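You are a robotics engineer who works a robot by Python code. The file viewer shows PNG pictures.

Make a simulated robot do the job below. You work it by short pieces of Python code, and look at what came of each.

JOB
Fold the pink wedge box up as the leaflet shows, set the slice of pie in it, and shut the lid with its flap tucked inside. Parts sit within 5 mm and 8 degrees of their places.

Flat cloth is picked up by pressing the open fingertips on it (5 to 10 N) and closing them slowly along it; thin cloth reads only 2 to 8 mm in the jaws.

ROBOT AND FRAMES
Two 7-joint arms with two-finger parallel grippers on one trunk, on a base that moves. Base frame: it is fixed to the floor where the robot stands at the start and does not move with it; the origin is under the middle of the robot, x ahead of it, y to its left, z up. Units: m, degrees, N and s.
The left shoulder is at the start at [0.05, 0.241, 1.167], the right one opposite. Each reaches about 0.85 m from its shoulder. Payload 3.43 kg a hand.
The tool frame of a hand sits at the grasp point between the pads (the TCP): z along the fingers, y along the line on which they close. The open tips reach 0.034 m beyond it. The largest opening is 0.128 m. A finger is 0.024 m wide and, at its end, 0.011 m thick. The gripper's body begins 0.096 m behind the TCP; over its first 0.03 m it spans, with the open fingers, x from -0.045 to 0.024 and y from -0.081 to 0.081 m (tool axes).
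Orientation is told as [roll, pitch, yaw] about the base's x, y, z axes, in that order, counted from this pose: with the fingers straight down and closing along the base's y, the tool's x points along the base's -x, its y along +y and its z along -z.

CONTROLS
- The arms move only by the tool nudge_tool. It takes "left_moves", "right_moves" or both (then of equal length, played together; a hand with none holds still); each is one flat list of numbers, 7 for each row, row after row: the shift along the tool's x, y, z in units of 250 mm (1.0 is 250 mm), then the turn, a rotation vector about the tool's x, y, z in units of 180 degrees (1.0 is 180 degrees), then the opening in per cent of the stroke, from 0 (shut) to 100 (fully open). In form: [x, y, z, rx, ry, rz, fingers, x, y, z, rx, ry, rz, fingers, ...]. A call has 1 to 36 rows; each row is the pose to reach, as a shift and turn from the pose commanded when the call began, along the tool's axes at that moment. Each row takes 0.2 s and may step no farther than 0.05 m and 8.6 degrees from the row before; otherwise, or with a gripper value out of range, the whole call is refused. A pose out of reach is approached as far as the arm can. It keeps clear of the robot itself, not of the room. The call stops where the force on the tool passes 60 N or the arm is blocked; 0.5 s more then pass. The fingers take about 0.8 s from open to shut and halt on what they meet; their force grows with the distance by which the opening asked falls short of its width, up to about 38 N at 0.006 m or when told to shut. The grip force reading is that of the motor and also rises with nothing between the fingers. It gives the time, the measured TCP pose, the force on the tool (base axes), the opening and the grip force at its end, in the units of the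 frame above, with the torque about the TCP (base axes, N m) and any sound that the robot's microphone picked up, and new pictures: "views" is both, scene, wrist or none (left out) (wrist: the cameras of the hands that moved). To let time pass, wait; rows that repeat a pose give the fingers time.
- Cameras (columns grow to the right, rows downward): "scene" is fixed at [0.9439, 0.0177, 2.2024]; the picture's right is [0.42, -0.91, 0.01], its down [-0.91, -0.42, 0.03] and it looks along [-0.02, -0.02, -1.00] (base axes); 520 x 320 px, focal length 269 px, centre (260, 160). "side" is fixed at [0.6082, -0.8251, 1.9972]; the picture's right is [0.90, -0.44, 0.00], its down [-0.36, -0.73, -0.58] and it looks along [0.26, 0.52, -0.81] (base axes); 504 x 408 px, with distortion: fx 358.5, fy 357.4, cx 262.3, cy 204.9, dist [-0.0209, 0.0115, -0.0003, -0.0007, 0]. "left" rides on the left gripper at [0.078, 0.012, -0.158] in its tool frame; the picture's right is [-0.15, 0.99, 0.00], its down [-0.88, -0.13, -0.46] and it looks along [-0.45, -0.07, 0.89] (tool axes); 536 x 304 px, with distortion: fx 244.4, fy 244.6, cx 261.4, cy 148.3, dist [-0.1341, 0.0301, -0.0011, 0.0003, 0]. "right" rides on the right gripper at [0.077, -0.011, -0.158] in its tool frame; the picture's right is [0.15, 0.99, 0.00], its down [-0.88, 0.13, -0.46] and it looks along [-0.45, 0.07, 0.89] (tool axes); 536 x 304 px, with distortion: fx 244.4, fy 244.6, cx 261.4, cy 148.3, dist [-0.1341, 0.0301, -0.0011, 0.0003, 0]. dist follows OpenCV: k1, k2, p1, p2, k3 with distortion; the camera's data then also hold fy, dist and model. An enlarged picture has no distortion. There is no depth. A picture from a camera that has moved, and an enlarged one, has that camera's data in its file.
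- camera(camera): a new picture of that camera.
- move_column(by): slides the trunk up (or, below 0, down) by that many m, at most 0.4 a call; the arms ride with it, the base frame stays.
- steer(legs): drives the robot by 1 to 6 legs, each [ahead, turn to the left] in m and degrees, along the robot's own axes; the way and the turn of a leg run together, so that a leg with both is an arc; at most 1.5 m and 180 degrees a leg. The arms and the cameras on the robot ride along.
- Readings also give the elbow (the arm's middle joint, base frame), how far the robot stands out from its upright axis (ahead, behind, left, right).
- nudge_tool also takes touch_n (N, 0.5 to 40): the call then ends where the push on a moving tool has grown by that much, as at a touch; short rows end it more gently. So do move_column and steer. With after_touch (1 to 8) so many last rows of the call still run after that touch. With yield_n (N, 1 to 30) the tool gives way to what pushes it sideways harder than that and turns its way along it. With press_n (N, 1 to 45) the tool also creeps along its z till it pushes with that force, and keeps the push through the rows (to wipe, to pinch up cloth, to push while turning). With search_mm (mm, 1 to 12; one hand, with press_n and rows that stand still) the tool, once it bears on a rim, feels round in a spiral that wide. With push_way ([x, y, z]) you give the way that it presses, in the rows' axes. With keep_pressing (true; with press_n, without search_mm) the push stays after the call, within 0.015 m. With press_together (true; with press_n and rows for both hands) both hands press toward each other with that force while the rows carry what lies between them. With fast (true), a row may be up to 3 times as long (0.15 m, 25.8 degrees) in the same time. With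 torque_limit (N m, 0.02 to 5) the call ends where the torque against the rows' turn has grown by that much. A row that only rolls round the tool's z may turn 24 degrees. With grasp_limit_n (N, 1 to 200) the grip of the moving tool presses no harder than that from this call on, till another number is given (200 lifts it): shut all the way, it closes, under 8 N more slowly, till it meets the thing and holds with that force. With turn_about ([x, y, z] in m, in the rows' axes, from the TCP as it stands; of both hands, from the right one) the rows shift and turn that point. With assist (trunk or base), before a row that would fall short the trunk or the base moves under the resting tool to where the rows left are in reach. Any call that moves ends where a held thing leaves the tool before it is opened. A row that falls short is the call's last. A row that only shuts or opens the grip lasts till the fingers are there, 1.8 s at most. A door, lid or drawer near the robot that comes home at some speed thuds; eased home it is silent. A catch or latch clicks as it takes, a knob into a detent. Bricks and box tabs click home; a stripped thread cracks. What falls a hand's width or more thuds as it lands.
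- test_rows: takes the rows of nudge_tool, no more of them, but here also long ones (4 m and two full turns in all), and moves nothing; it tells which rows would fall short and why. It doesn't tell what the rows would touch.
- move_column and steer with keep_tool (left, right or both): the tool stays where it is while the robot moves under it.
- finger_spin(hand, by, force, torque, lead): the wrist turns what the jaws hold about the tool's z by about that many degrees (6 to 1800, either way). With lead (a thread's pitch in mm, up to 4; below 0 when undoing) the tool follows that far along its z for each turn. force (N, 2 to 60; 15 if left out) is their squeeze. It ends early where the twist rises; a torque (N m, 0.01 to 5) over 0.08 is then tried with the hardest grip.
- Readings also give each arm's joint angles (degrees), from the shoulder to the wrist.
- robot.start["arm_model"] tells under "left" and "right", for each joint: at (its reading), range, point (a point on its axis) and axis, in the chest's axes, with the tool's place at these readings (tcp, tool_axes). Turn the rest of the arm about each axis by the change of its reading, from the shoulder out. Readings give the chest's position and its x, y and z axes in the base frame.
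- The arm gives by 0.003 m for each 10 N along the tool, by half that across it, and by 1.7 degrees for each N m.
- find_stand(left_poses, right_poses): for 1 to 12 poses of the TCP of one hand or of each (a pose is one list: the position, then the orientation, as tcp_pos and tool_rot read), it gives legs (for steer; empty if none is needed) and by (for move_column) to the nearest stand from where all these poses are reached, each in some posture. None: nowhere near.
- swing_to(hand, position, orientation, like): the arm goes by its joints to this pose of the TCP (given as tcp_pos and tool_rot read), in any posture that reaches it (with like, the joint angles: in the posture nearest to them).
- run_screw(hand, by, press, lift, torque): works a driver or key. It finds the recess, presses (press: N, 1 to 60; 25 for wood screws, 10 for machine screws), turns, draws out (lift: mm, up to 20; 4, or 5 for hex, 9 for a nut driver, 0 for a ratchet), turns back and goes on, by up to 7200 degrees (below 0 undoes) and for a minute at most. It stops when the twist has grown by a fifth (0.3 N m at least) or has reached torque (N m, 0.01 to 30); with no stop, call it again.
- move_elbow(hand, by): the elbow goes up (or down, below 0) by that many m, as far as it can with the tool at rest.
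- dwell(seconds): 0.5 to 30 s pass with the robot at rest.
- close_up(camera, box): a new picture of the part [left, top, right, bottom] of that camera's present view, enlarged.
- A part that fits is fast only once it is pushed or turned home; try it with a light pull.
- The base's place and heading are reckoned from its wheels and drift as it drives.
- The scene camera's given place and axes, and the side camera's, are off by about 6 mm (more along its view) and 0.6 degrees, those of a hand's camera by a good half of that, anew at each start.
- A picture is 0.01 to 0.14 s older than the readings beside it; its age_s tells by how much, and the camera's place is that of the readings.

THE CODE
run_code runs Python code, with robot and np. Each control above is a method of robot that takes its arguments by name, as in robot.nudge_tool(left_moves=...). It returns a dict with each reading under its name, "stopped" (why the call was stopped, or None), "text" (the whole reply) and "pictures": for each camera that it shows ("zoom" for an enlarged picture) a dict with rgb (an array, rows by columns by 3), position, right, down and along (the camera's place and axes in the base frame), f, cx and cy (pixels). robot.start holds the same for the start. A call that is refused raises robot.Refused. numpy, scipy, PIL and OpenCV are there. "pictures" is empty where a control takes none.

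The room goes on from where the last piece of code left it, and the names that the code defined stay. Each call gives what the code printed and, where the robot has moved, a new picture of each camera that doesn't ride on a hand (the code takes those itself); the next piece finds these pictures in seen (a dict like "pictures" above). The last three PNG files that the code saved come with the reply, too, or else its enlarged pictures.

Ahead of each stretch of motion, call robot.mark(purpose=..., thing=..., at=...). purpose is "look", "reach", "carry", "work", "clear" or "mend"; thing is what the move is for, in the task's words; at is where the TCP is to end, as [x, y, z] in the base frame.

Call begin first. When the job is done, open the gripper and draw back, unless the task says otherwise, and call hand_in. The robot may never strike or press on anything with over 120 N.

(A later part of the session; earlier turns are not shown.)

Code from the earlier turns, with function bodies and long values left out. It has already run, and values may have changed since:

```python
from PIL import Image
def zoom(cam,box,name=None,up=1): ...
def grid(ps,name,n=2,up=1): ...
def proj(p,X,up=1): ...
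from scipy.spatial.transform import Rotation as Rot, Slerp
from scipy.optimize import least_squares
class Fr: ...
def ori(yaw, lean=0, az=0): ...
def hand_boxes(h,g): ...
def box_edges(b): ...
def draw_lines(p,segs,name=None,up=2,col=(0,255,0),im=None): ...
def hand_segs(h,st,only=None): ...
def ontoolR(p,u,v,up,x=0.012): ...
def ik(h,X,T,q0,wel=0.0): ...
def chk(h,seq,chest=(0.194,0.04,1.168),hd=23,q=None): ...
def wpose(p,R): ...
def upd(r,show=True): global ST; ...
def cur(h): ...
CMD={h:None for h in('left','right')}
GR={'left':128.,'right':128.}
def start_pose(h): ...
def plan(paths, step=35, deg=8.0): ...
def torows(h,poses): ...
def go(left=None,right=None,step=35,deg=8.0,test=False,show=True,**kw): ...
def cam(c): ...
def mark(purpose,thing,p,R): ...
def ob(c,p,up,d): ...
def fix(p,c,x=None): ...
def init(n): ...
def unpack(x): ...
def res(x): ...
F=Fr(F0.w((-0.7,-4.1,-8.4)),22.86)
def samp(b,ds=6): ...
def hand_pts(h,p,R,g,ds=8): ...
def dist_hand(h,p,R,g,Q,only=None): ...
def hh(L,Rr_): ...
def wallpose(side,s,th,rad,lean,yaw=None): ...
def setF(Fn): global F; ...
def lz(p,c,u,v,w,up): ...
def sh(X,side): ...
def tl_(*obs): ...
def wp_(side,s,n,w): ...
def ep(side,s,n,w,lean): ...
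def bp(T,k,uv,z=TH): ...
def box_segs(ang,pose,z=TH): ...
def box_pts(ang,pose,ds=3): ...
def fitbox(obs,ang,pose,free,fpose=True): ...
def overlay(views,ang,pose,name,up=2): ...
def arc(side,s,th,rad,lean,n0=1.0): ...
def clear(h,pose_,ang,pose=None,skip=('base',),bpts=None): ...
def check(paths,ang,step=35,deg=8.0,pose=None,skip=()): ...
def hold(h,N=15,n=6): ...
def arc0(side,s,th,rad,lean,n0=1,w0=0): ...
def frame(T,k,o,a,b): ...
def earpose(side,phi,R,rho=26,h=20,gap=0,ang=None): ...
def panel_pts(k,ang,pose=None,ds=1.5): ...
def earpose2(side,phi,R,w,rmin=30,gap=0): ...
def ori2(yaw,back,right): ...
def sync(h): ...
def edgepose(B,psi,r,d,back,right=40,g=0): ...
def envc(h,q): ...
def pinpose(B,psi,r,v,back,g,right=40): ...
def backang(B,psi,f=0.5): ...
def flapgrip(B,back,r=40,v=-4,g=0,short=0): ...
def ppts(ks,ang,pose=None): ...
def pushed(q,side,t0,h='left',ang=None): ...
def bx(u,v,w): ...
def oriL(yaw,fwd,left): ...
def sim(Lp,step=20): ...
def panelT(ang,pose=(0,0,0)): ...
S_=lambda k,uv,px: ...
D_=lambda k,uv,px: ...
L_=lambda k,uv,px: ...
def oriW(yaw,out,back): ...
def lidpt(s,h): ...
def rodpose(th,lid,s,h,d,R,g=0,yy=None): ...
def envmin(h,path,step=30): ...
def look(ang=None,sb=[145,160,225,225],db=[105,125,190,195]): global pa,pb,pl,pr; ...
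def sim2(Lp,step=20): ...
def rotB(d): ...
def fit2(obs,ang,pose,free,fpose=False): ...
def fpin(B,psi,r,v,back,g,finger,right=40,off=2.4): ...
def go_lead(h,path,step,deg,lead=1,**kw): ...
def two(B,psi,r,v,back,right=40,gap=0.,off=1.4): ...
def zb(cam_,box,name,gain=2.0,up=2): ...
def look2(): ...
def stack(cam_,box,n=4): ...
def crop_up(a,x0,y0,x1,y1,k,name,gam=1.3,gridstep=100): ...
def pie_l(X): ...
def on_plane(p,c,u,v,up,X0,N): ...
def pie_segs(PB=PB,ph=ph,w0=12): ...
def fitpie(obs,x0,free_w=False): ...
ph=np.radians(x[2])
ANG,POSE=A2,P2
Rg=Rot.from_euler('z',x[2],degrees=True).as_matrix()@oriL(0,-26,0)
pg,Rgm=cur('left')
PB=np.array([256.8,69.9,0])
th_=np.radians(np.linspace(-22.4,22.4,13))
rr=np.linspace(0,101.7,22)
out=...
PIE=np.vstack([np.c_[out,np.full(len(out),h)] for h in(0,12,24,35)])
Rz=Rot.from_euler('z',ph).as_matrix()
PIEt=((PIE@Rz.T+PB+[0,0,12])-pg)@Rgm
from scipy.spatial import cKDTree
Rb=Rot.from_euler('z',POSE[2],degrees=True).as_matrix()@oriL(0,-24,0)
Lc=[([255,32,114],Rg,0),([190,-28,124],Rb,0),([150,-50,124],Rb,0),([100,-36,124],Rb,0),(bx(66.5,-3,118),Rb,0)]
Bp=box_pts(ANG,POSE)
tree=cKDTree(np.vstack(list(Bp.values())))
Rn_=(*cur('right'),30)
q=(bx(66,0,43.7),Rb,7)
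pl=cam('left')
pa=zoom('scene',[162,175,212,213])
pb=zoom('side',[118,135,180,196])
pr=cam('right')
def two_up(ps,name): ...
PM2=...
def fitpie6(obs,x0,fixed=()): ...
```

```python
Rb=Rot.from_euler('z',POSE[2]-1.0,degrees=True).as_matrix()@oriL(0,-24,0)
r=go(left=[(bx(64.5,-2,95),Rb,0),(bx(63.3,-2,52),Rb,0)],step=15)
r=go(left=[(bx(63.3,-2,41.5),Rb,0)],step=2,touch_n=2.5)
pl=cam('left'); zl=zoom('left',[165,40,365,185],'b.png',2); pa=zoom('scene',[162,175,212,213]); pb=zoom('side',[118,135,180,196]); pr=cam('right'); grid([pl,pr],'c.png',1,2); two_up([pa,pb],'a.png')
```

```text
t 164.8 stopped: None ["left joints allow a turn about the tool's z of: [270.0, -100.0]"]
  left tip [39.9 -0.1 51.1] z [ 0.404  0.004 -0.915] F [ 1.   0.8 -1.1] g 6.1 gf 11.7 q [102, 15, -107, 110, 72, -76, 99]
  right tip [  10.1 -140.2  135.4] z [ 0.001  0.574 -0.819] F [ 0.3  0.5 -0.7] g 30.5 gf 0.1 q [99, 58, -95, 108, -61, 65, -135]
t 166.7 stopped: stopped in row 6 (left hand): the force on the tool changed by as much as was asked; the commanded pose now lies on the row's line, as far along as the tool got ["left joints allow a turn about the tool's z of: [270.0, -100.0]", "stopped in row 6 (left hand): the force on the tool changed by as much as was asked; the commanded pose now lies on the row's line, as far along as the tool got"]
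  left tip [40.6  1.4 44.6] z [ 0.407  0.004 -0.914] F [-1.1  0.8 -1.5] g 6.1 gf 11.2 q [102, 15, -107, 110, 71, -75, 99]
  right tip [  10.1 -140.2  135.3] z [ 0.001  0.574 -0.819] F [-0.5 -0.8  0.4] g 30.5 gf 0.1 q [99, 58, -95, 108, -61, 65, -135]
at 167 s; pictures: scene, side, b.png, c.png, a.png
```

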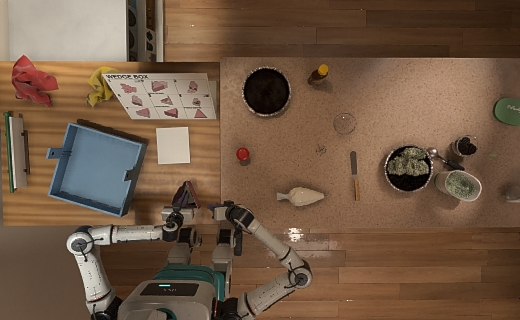

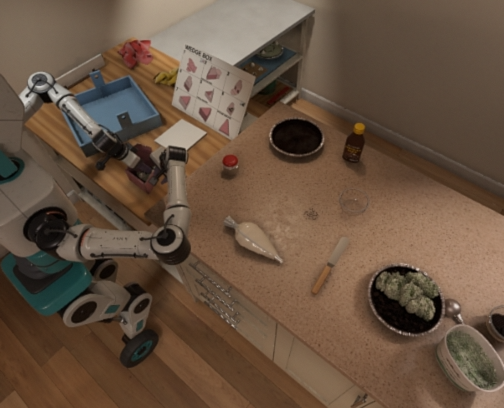

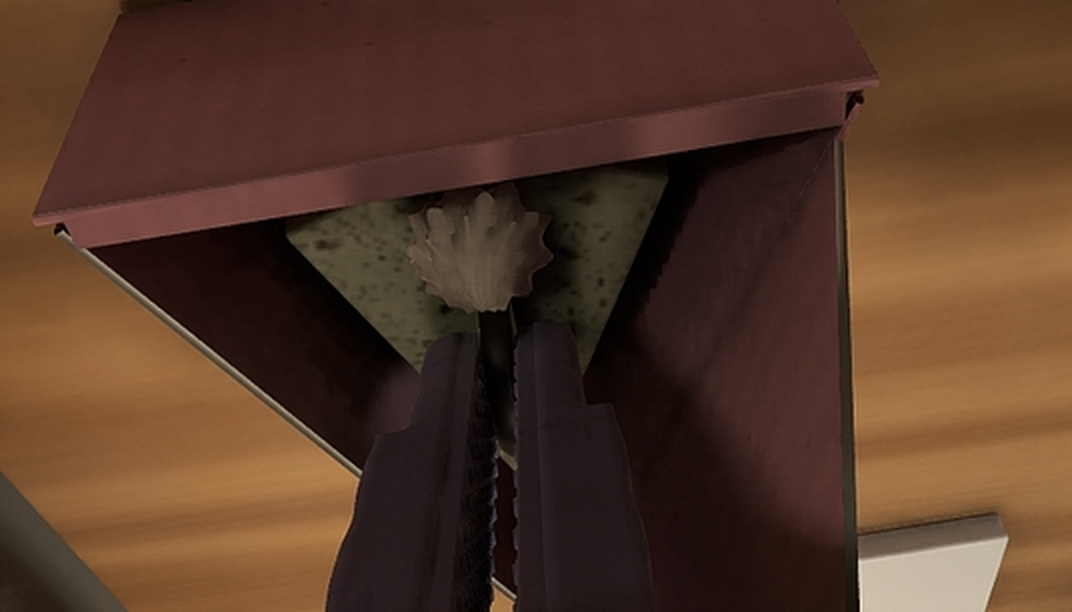

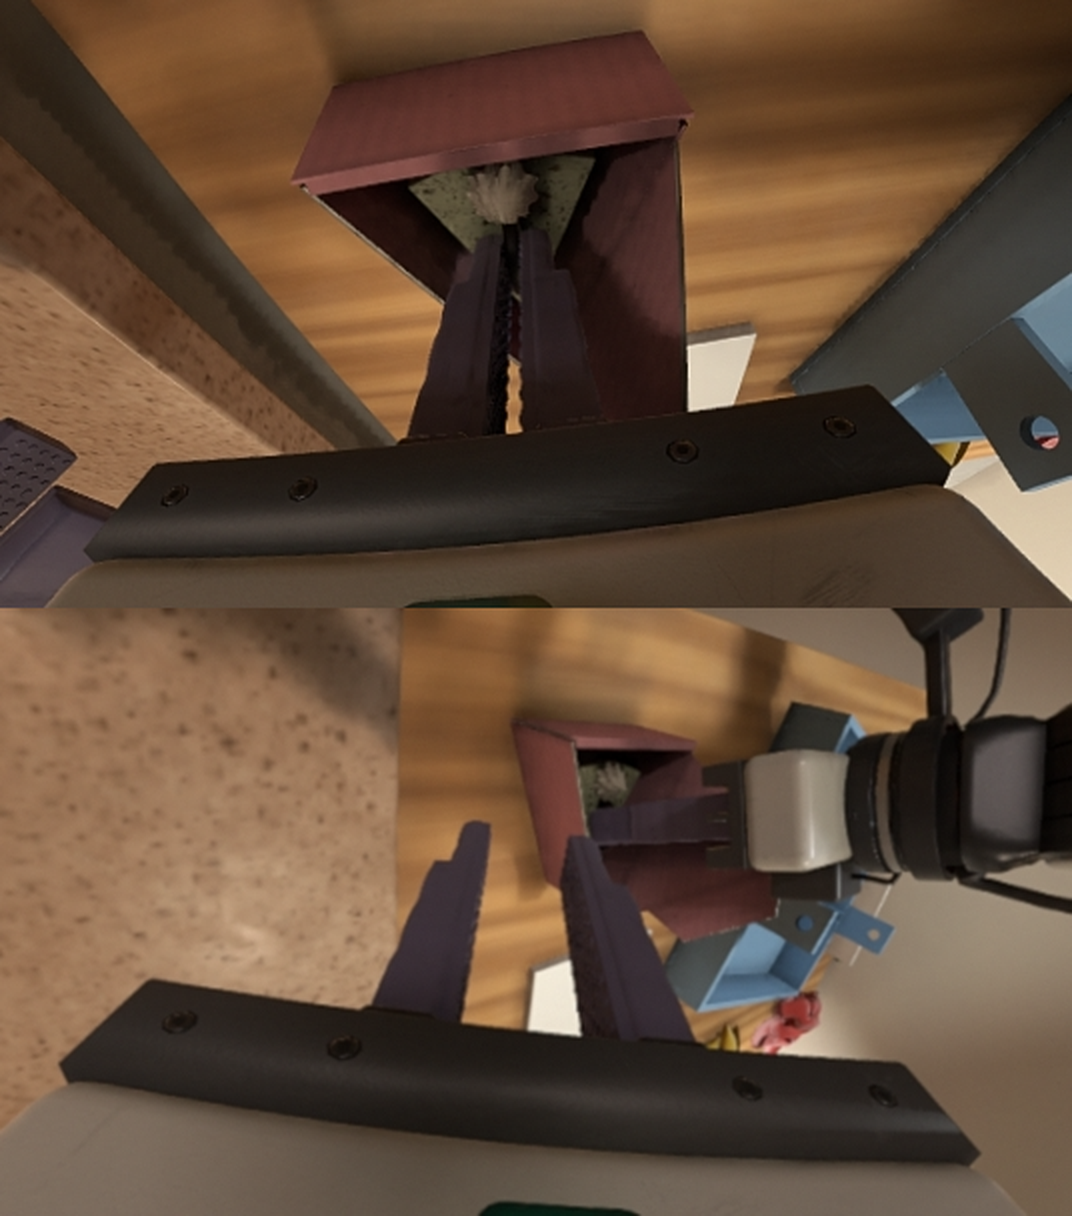

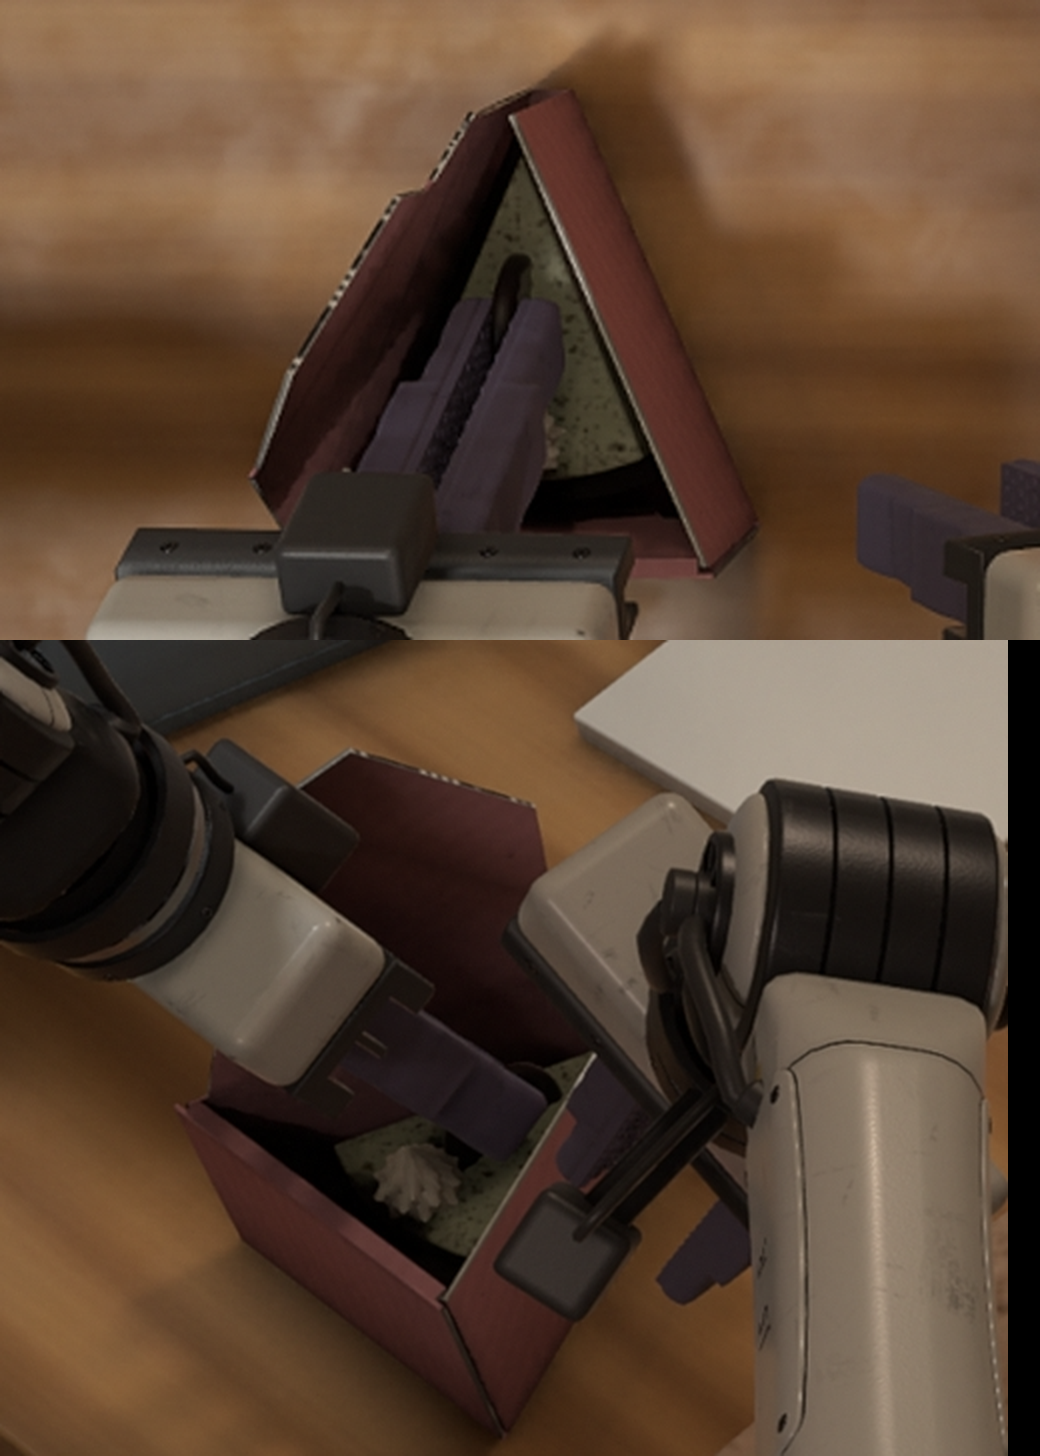

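```python
Qz=Rot.from_euler('z',POSE[2],degrees=True).as_matrix()
def supp(R,N,finger,g,rho=3.0,hw=11.0):
    # extreme point of a rounded fingertip toward -N, in base axes relative to the tip centre
    n=R.T@N; ys=[finger*(g/2+0.0+rho*0.4),finger*(g/2+10.5-rho)]; rs=[rho*0.4,rho]
    c=[np.array([-np.sign(n[0])*(hw-r_) if abs(n[0])>0.02 else 0,y,-2.5-r_])-r_*n for y,r_ in zip(ys,rs)]
    return R@min(c,key=lambda q:q@n)
def Lpose(lam,lean,g=None,d=34,s=37,gap=0.5,wall=91,off=0):
    T=panelT({**ANG,'L':wall,'lid':lam},POSE); X=bp(T,'lid',lidpt(s,62.2+d),0); N=-T['lid'][0][:,2]
    R=Qz@oriW(-22.93,lean,0); p=X+N*off-supp(R,N,-1,0)
    Nw=-T['L'][0][:,2]; Xw=bp(T,'L',lidpt(s,62.2),0); c=p+R@[0,0,-2.5]; y=R[:,1]
    if g is None: g=((Xw-c)@Nw+gap)/(y@Nw)
    return (p+y*g/2,R,g),(c+y*g)[2].round(1)
for a in[(45,55),(45,58),(58,45),(68,34),(80,24),(90,14)]:
    q,h=Lpose(*a); print(a,q[0].round(),round(q[2],1),h)
q0=Lpose(1,42,36,off=14)[0]
Lo=[(bx(45,-1,85),Rb,30),(bx(0,22,108),Qz@oriL(-5,-20,8),20),(bx(-16,60,108),Qz@oriL(-11,-12,18),20),(bx(5,98,100),Qz@oriL(-16,0,30),28),q0]
Lp5=[Lpose(8,47,37)[0],Lpose(20,51,38)[0],Lpose(33,54,39)[0],Lpose(45,56)[0]]
print(q0[0],envmin('left',Lo+Lp5)); go(left=Lo+Lp5,test=True); check({'left':Lo},ANG,step=25)
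```

```text
(45, 55) [ 4. 36. 67.] 43.5 51.1
(45, 58) [ 4. 36. 65.] 47.4 46.5
(58, 45) [ 3. 34. 64.] 42.0 51.1
(68, 34) [ 3. 33. 63.] 39.0 53.9
(80, 24) [ 3. 32. 59.] 37.5 53.7
(90, 14) [ 3. 32. 56.] 35.9 54.6
[20.7124 77.5119 76.701 ] {'counter': (141.6, 'body'), 'table': (90.6, 'tipp'), 'tray': (23.2, 'wrist'), 'pie': (122.1, 'body')}
16 rows: every row is in reach
0 ('left', (13.4, 'tipm', 'R')) (61.5, 'tipp', 'body')
1 ('left', (10.7, 'finp', 'lid')) (72.3, 'finp', 'body')
2 ('left', (10.4, 'finp', 'lid')) (90.3, 'finp', 'body')
3 ('left', (11.1, 'tipp', 'lid')) (109.6, 'finp', 'body')
4 ('left', (13.2, 'tipp', 'lid')) (123.9, 'tipp', 'finm')
5 ('left', (17.4, 'tipp', 'lid')) (145.3, 'tipp', 'tipm')
6 ('left', (29.4, 'tipp', 'lid')) (164.8, 'tipp', 'tipm')
7 ('left', (26.2, 'tipm', 'lid')) (175.5, 'tipp', 'tipm')
8 ('left', (25.2, 'tipm', 'lid')) (186.8, 'tipp', 'tipm')
9 ('left', (29.4, 'tipm', 'lid')) (198.5, 'tipp', 'tipm')
10 ('left', (17.2, 'tipm', 'lid')) (191.9, 'tipp', 'tipm')
11 ('left', (13.0, 'tipm', 'lid')) (186.2, 'tipp', 'tipm')
12 ('left', (11.7, 'tipm', 'lid')) (181.0, 'tipp', 'tipm')
at 167 s; pictures: scene, side
```

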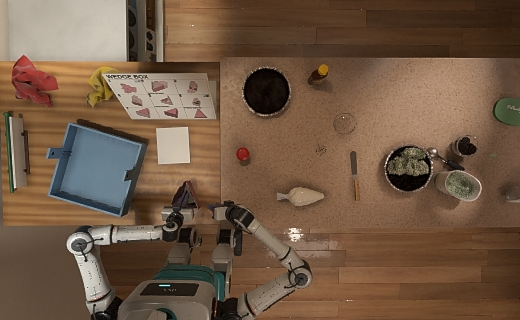

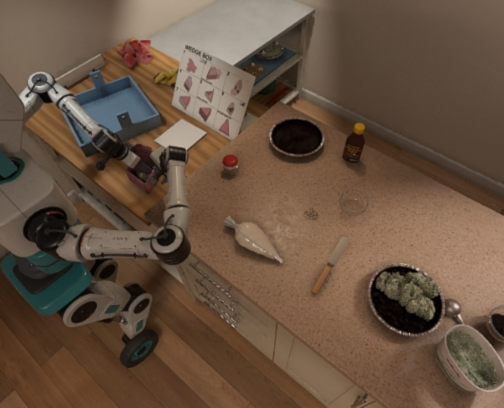

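```python
mark('clear','slice of pie',Lo[3][0],Lo[3][1])
GR['left']=6
r=go(left=[(None,None,20),(bx(63.5,-2.3,46.5),Rb,33),(bx(63.5,-2.3,47.5),Rb,42)],grasp_limit_n=200)
r=go(left=[(bx(58,-2,57),Rb,34)]+Lo[:4],step=25)
pa=zoom('scene',[162,175,212,213]); pb=zoom('side',[118,135,180,196]); pl=cam('left'); pr=cam('right'); grid([pl,pr],'c.png',1,2); two_up([pa,pb],'a.png'); z=zb('scene',[170,178,204,210],'b.png',1.8)
```

```text
t 167.9 stopped: None ["left joints allow a turn about the tool's z of: [270.0, -100.0]"]
  left tip [38.9 -2.2 46.5] z [ 0.407  0.004 -0.914] F [ 0.3  0.6 -2. ] g 40.7 gf 0.1 q [102, 15, -107, 110, 72, -76, 99]
  right tip [  10.2 -140.2  135.3] z [ 0.001  0.574 -0.819] F [0.2 0.5 0.2] g 30.5 gf 0.0 q [99, 58, -95, 108, -61, 65, -135]
t 170.6 stopped: None ["left joints allow a turn about the tool's z of: [210.0, -150.0]"]
  left tip [-22.4  96.1  98.4] z [ 0.018 -0.506 -0.862] F [-0.1 -0.6  1. ] g 28.0 gf 0.0 q [95, 58, -94, 117, 109, -63, 40]
  right tip [  10.1 -140.4  135.4] z [ 0.001  0.574 -0.819] F [ 0.7 -0.1  0.1] g 30.5 gf 0.2 q [99, 58, -95, 108, -61, 65, -135]
at 171 s; pictures: scene, side, c.png, a.png, b.png
```

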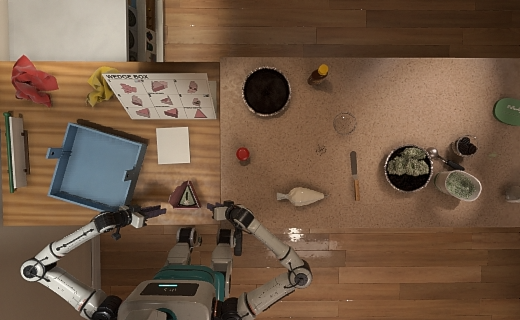

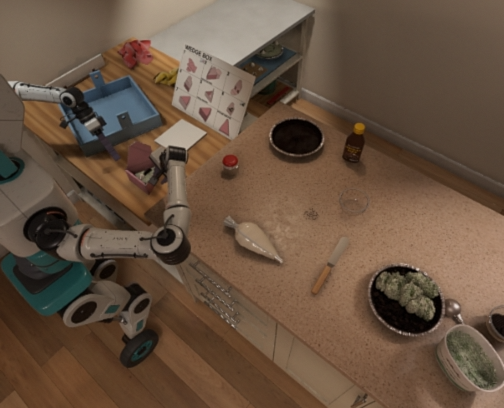

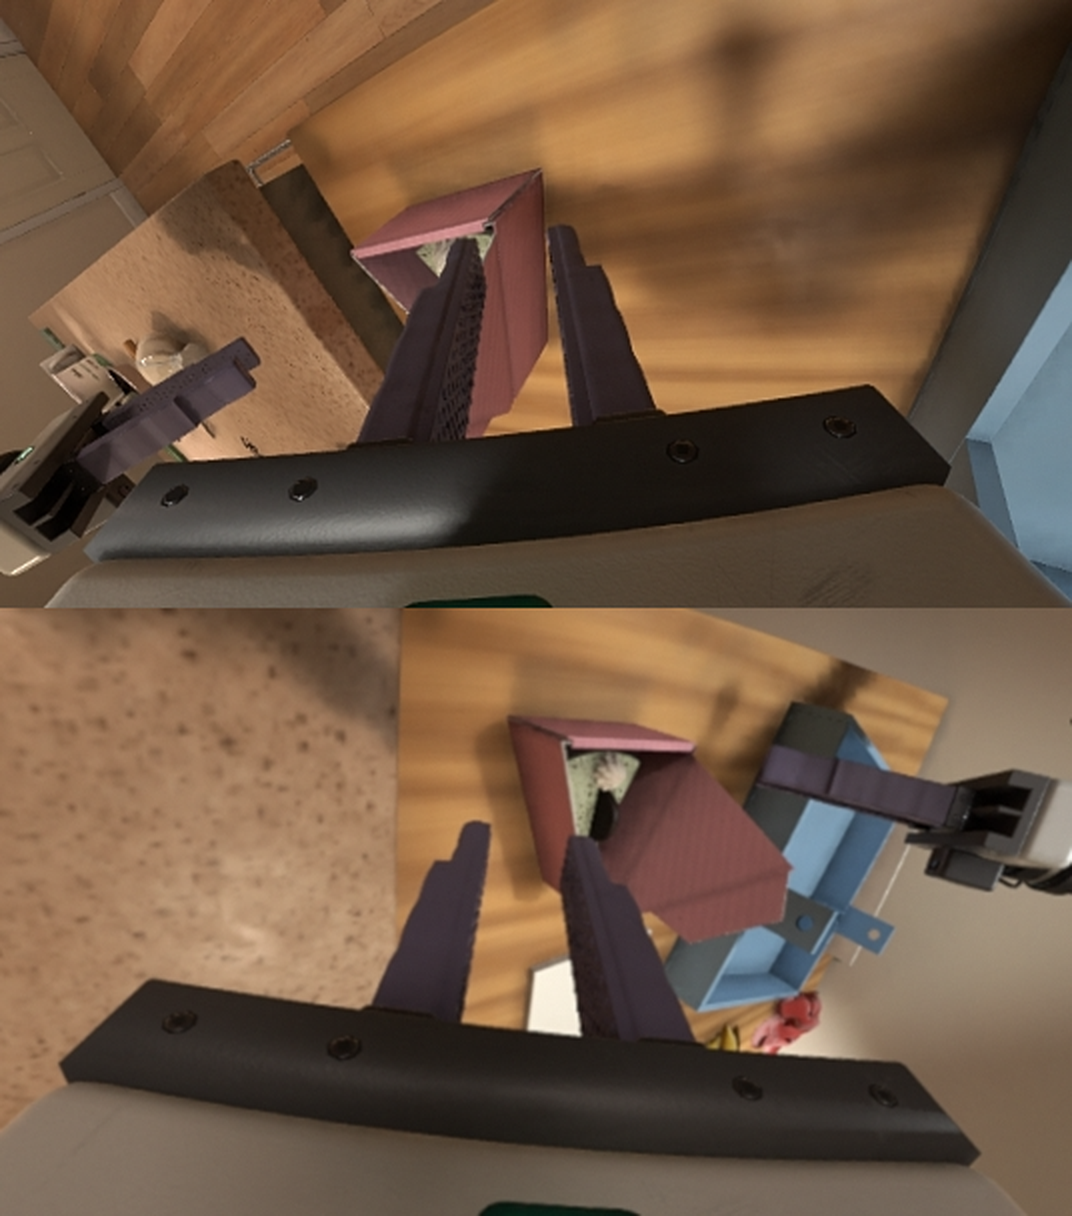

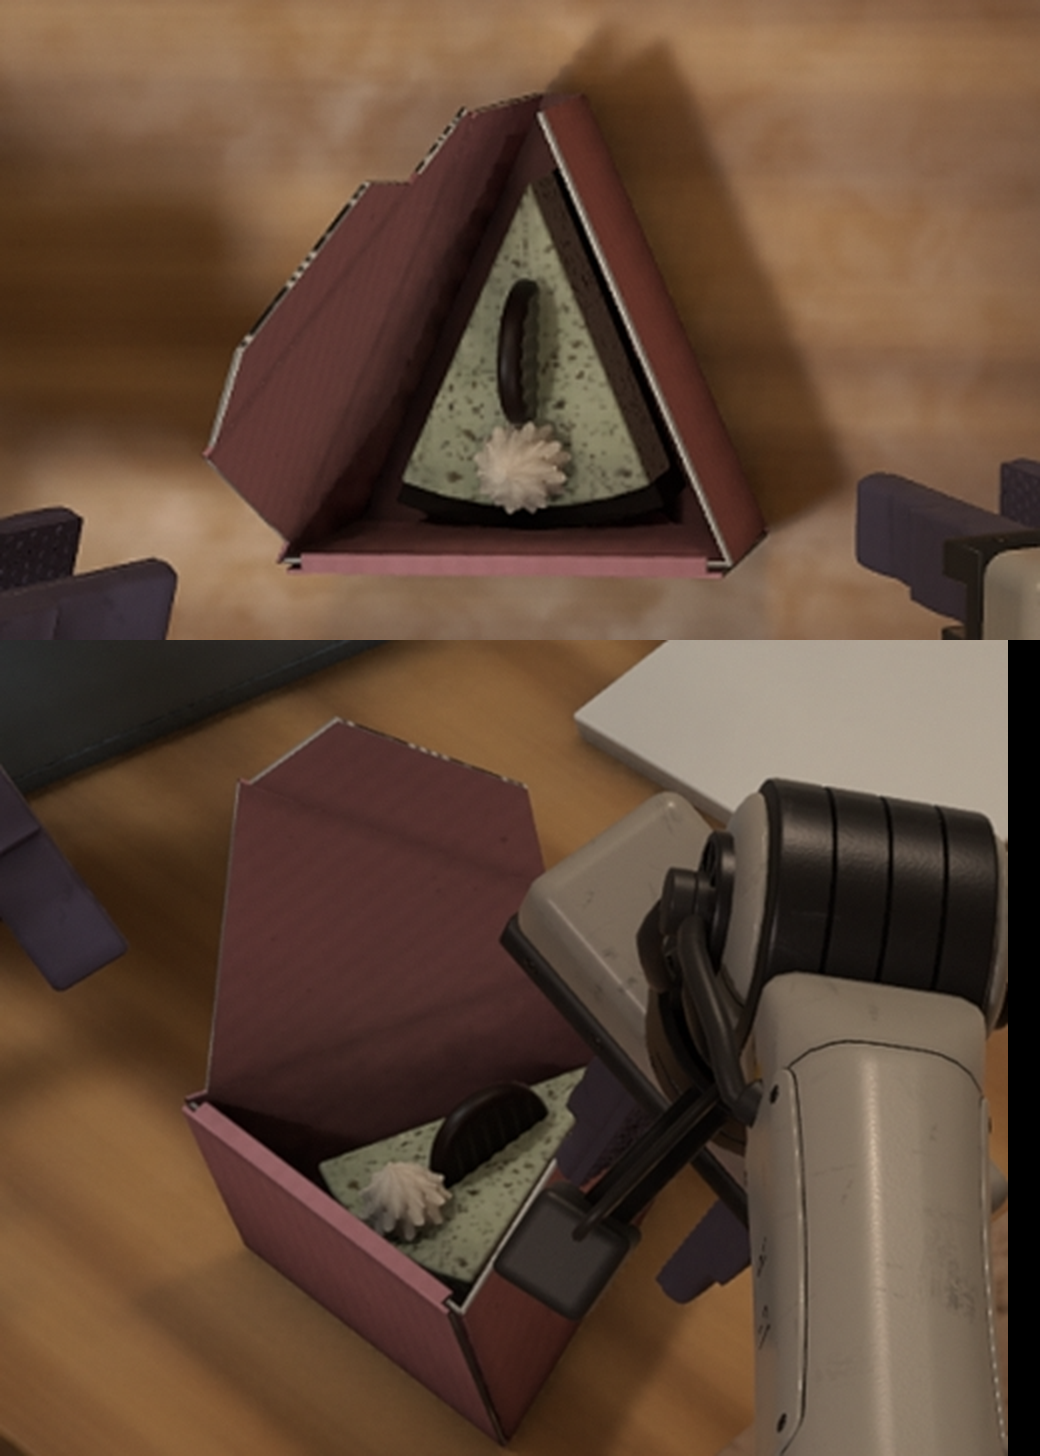

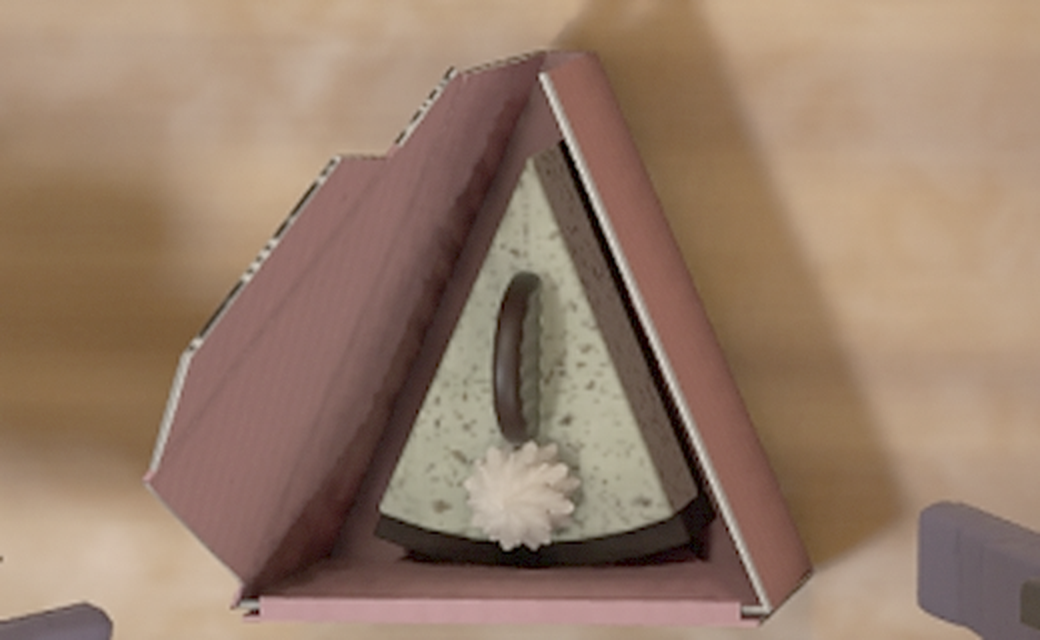

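```python
obs=[(pa,'scene',2,'lid',(113,195),(206,455)),(pa,'scene',2,'B',(-64.2,61.6),(288,569)),(pa,'scene',2,'B',(-64.2,-61.6),(724,575)),(pa,'scene',2,'R',(154.4,-64.7),(540,114)),(pa,'scene',2,'R',(24.4,-119.7),(731,566)),(pa,'scene',2,'base',(0,-62.6),(768,533)),(pa,'scene',2,'base',(130,-7.8),(583,95)),(pa,'scene',2,'flap',(168.9,134.4),(365,182)),(pa,'scene',2,'flap',(146.2,192.1),(239,351)),(pa,'scene',2,'L',(24.2,119.2),(278,561)),
(pb,'side',2,'lid',(113,195),(241,780-640)),(pb,'side',2,'B',(-64.2,61.6),(183,1109-640)),(pb,'side',2,'B',(-64.2,-61.6),(450,1311-640)),(pb,'side',2,'R',(24.4,-119.7),(463,1312-640)),(pb,'side',2,'base',(-0.7,-62.5),(503,1445-640)),(pb,'side',2,'base',(-1,62),(245,1247-640)),(pb,'side',2,'flap',(168.9,134.4),(527,786-640)),(pb,'side',2,'flap',(146.2,192.1),(338,719-640))]
ANG,POSE=fit2(obs,ANG,POSE,['B','R','L','lid','flap'],True)
xp=fitpie6([(pa,'scene','tip',(530,183)),(pa,'scene','Lt',(402,483)),(pa,'scene','Rt',(648,484)),(pa,'scene','Lc',(397,505)),(pb,'side','Lt',(318,1165-640))],[8,0,2,0,0,0],fixed=(2,4,5))
```

```text
{'R': 87.3, 'L': 86.7, 'eL': 113.0, 'eR': 113.0, 'B': 89.8, 'strip': 78.0, 'in': 100.0, 'lid': -0.9, 'flap': 1.1, 'pitch': 0.1} [-24.7  -2.2   1. ] res [0.1 0.2 0.2 0.1 0.2 0.3 0.2 0.1 0.1 0.2 0.2 0.1 0.  0.3 0.3 0.3 0.1 0.1]
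box frame u,v,h,yaw,pitch,roll [ 5.5  1.1  2.  -0.4  0.   0. ] res 1.3
at 171 s; pictures: none, as the robot has not moved
```

```python
Qz=Rot.from_euler('z',POSE[2],degrees=True).as_matrix()
def Lpose(lam,lean,g=None,d=34,s=28,gap=0.5,wall=89,off=0,az=77):
    T=panelT({**ANG,'L':wall,'lid':lam},POSE); X=bp(T,'lid',lidpt(s,62.2+d),0); N=-T['lid'][0][:,2]
    R=Qz@ori(az-90,lean,az); p=X+N*off-supp(R,N,-1,0)
    Nw=-T['L'][0][:,2]; Xw=bp(T,'L',lidpt(s,62.2),0); c=p+R@[11*(az>68),0,-2.5]; y=R[:,1]
    if g is None: g=((Xw-c)@Nw+gap)/(y@Nw)
    return (p+y*g/2,R,g),(c+y*g).round(1)
q0=Lpose(1,44,36,off=14,wall=87)[0]
Rr2=Qz@oriL(0,-24,0)
Gc=bx(5.8+52,0.8,44)
Rp=[(bx(42,-75,118),Qz@oriL(0,-12,-20),26),(bx(46,-20,100),Qz@oriL(0,-22,-5),24),(bx(51,-1,76),Rr2,24)]
pL,RL_=start_pose('left')
def blend(a,b,t): return (a[0]+(b[0]-a[0])*t,a[1]@Rot.from_rotvec(Rot.from_matrix(a[1].T@b[1]).as_rotvec()*t).as_matrix(),a[2]+(b[2]-a[2])*t)
Lp=[blend((pL,RL_,28),q0,0.6),q0,q0]
go(left=Lp+[q0],right=Rp+[(Gc,Rr2,24)],step=25,test=True); check({'left':Lp+[q0],'right':Rp+[(Gc+[7,0,0],Rr2,24)]},ANG,step=25); print(envmin('left',Lp),envmin('right',Rp))
```

```text
10 rows: every row is in reach
0 ('left', (18.3, 'tipm', 'lid')) ('right', (85.0, 'tipp', 'R')) (172.4, 'tipp', 'tipm')
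1 ('left', (12.7, 'tipm', 'lid')) ('right', (69.5, 'tipp', 'R')) (147.1, 'tipp', 'tipm')
2 ('left', (11.2, 'tipm', 'lid')) ('right', (56.9, 'tipp', 'R')) (122.5, 'tipp', 'tipm')
3 ('left', (10.5, 'tipm', 'lid')) ('right', (44.9, 'tipm', 'R')) (101.2, 'tipp', 'tipm')
4 ('left', (9.8, 'tipm', 'lid')) ('right', (35.8, 'tipm', 'R')) (80.3, 'tipp', 'tipm')
5 ('left', (10.0, 'tipm', 'lid')) ('right', (30.9, 'tipm', 'R')) (59.7, 'tipp', 'tipm')
6 ('left', (10.0, 'tipm', 'lid')) ('right', (24.0, 'tipm', 'R')) (49.5, 'tipp', 'tipm')
7 ('left', (10.0, 'tipm', 'lid')) ('right', (18.0, 'tipp', 'lid')) (39.8, 'tipp', 'tipm')
8 ('left', (10.0, 'tipm', 'lid')) ('right', (12.5, 'tipm', 'R')) (34.6, 'finp', 'tipm')
9 ('left', (10.0, 'tipm', 'lid')) ('right', (9.0, 'tipp', 'L')) (32.2, 'finp', 'tipm')
{'counter': (233.9, 'tipm'), 'table': (115.6, 'tipp'), 'tray': (31.3, 'body'), 'pie': (157.1, 'tipp')} {'counter': (53.3, 'tipm'), 'table': (120.0, 'tipp'), 'tray': (226.8, 'body'), 'pie': (171.3, 'tipp')}
at 171 s; pictures: scene, side
```

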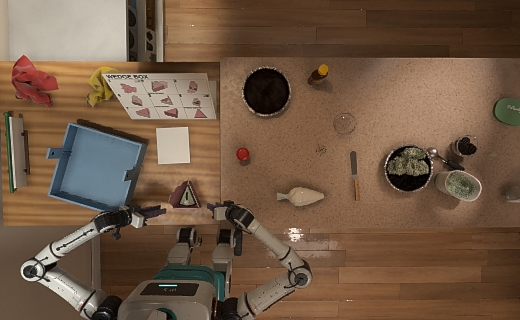

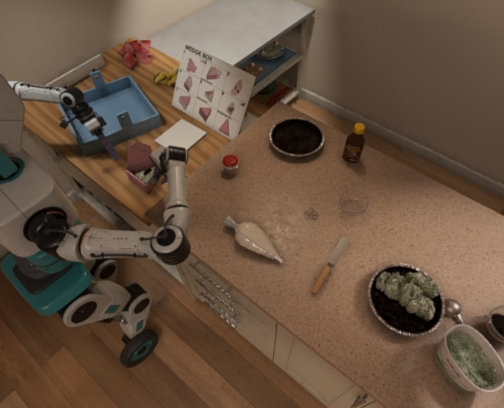

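```python
mark('mend','slice of pie',Gc,Rr2)
r=go(left=Lp+[q0],right=Rp+[(Gc+[0,0,0.5],Rr2,22,14)],step=25)
pr=cam('right'); zl=zoom('right',[165,40,365,185],'b.png',2); pa=zoom('scene',[162,175,212,213]); pb=zoom('side',[118,135,180,196]); two_up([pa,pb],'a.png')
def inbox(X): return Qz.T@(np.array(X)-[POSE[0],POSE[1],0])
print(inbox(cur('right')[0]))
```

```text
t 173.4 stopped: None ["left joints allow a turn about the tool's z of: [200.0, -170.0]", "right joints allow a turn about the tool's z of: [280.0, -90.0]"]
  left tip [19.9 80.7 73. ] z [-0.144 -0.678 -0.721] F [0.4 0.  0.4] g 37.0 gf 0.1 q [83, 52, -90, 95, 126, -65, 20]
  right tip [32.7  1.  45.5] z [ 0.407  0.005 -0.914] F [-0.3 -1.   0.3] g 21.4 gf 0.1 q [106, 8, -111, 107, -105, 71, -78]
[57.5385  2.1883 45.5395]
at 173 s; pictures: scene, side, b.png, a.png
```

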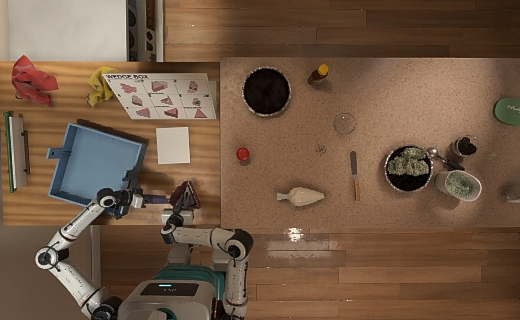

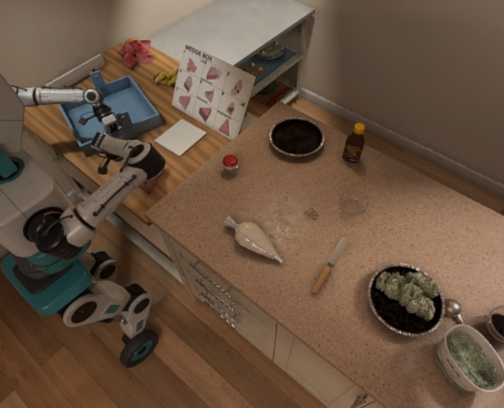

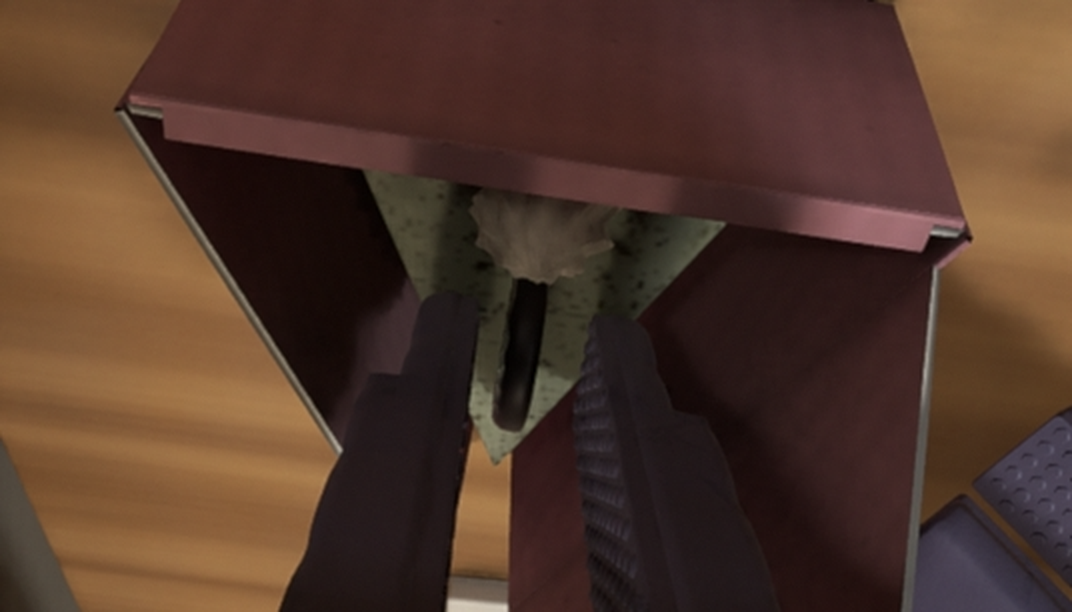

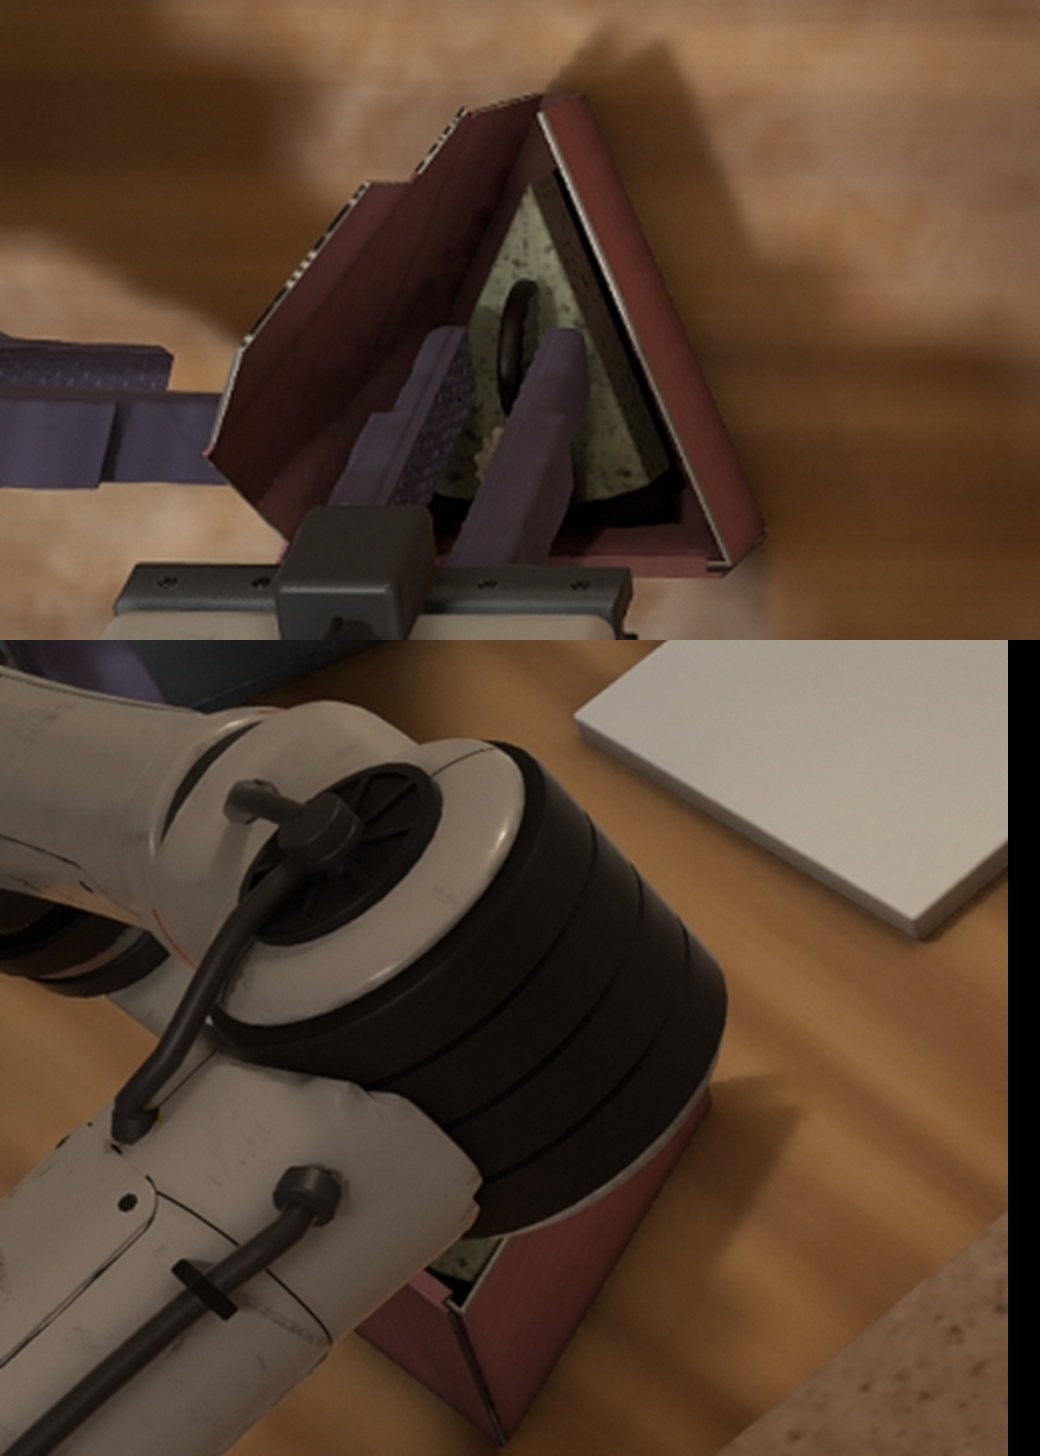

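```python
pc_=CMD['right'][0].copy()
r=go(right=[(None,None,4.5)])
r=go(right=[(pc_+[1,0,3.5],Rr2,4.5),(pc_+[7.5,-0.7,3.5],Rr2,4.5),(pc_+[7.5,-0.7,-0.3],Rr2,4.5)],step=3.5)
pr=cam('right'); zl=zoom('right',[165,40,365,185],'b.png',2); pa=zb('scene',[162,175,212,213],'a.png',1.5)
print(inbox(cur('right')[0]))
```

```text
t 174.1 stopped: None ["right joints allow a turn about the tool's z of: [280.0, -90.0]"]
  left tip [19.9 80.7 72.9] z [-0.144 -0.678 -0.721] F [ 0.4 -0.1  0.1] g 37.0 gf 0.0 q [83, 52, -90, 95, 126, -65, 20]
  right tip [32.8  0.9 45.7] z [ 0.407  0.005 -0.914] F [-0.7 -0.  -0.8] g 6.0 gf 34.7 q [106, 8, -111, 107, -105, 71, -78]
t 175.7 stopped: None ["right joints allow a turn about the tool's z of: [280.0, -90.0]"]
  left tip [19.9 80.7 72.9] z [-0.144 -0.678 -0.721] F [ 0.1 -0.1  0.4] g 37.0 gf 0.1 q [83, 52, -90, 95, 126, -65, 20]
  right tip [40.9 -0.8 45.6] z [ 0.407  0.005 -0.914] F [-0.4 -0.3  0.9] g 6.6 gf 9.7 q [106, 8, -111, 106, -104, 71, -80]
[65.6437  0.2398 45.6395]
at 176 s; pictures: scene, side, b.png, a.png
```

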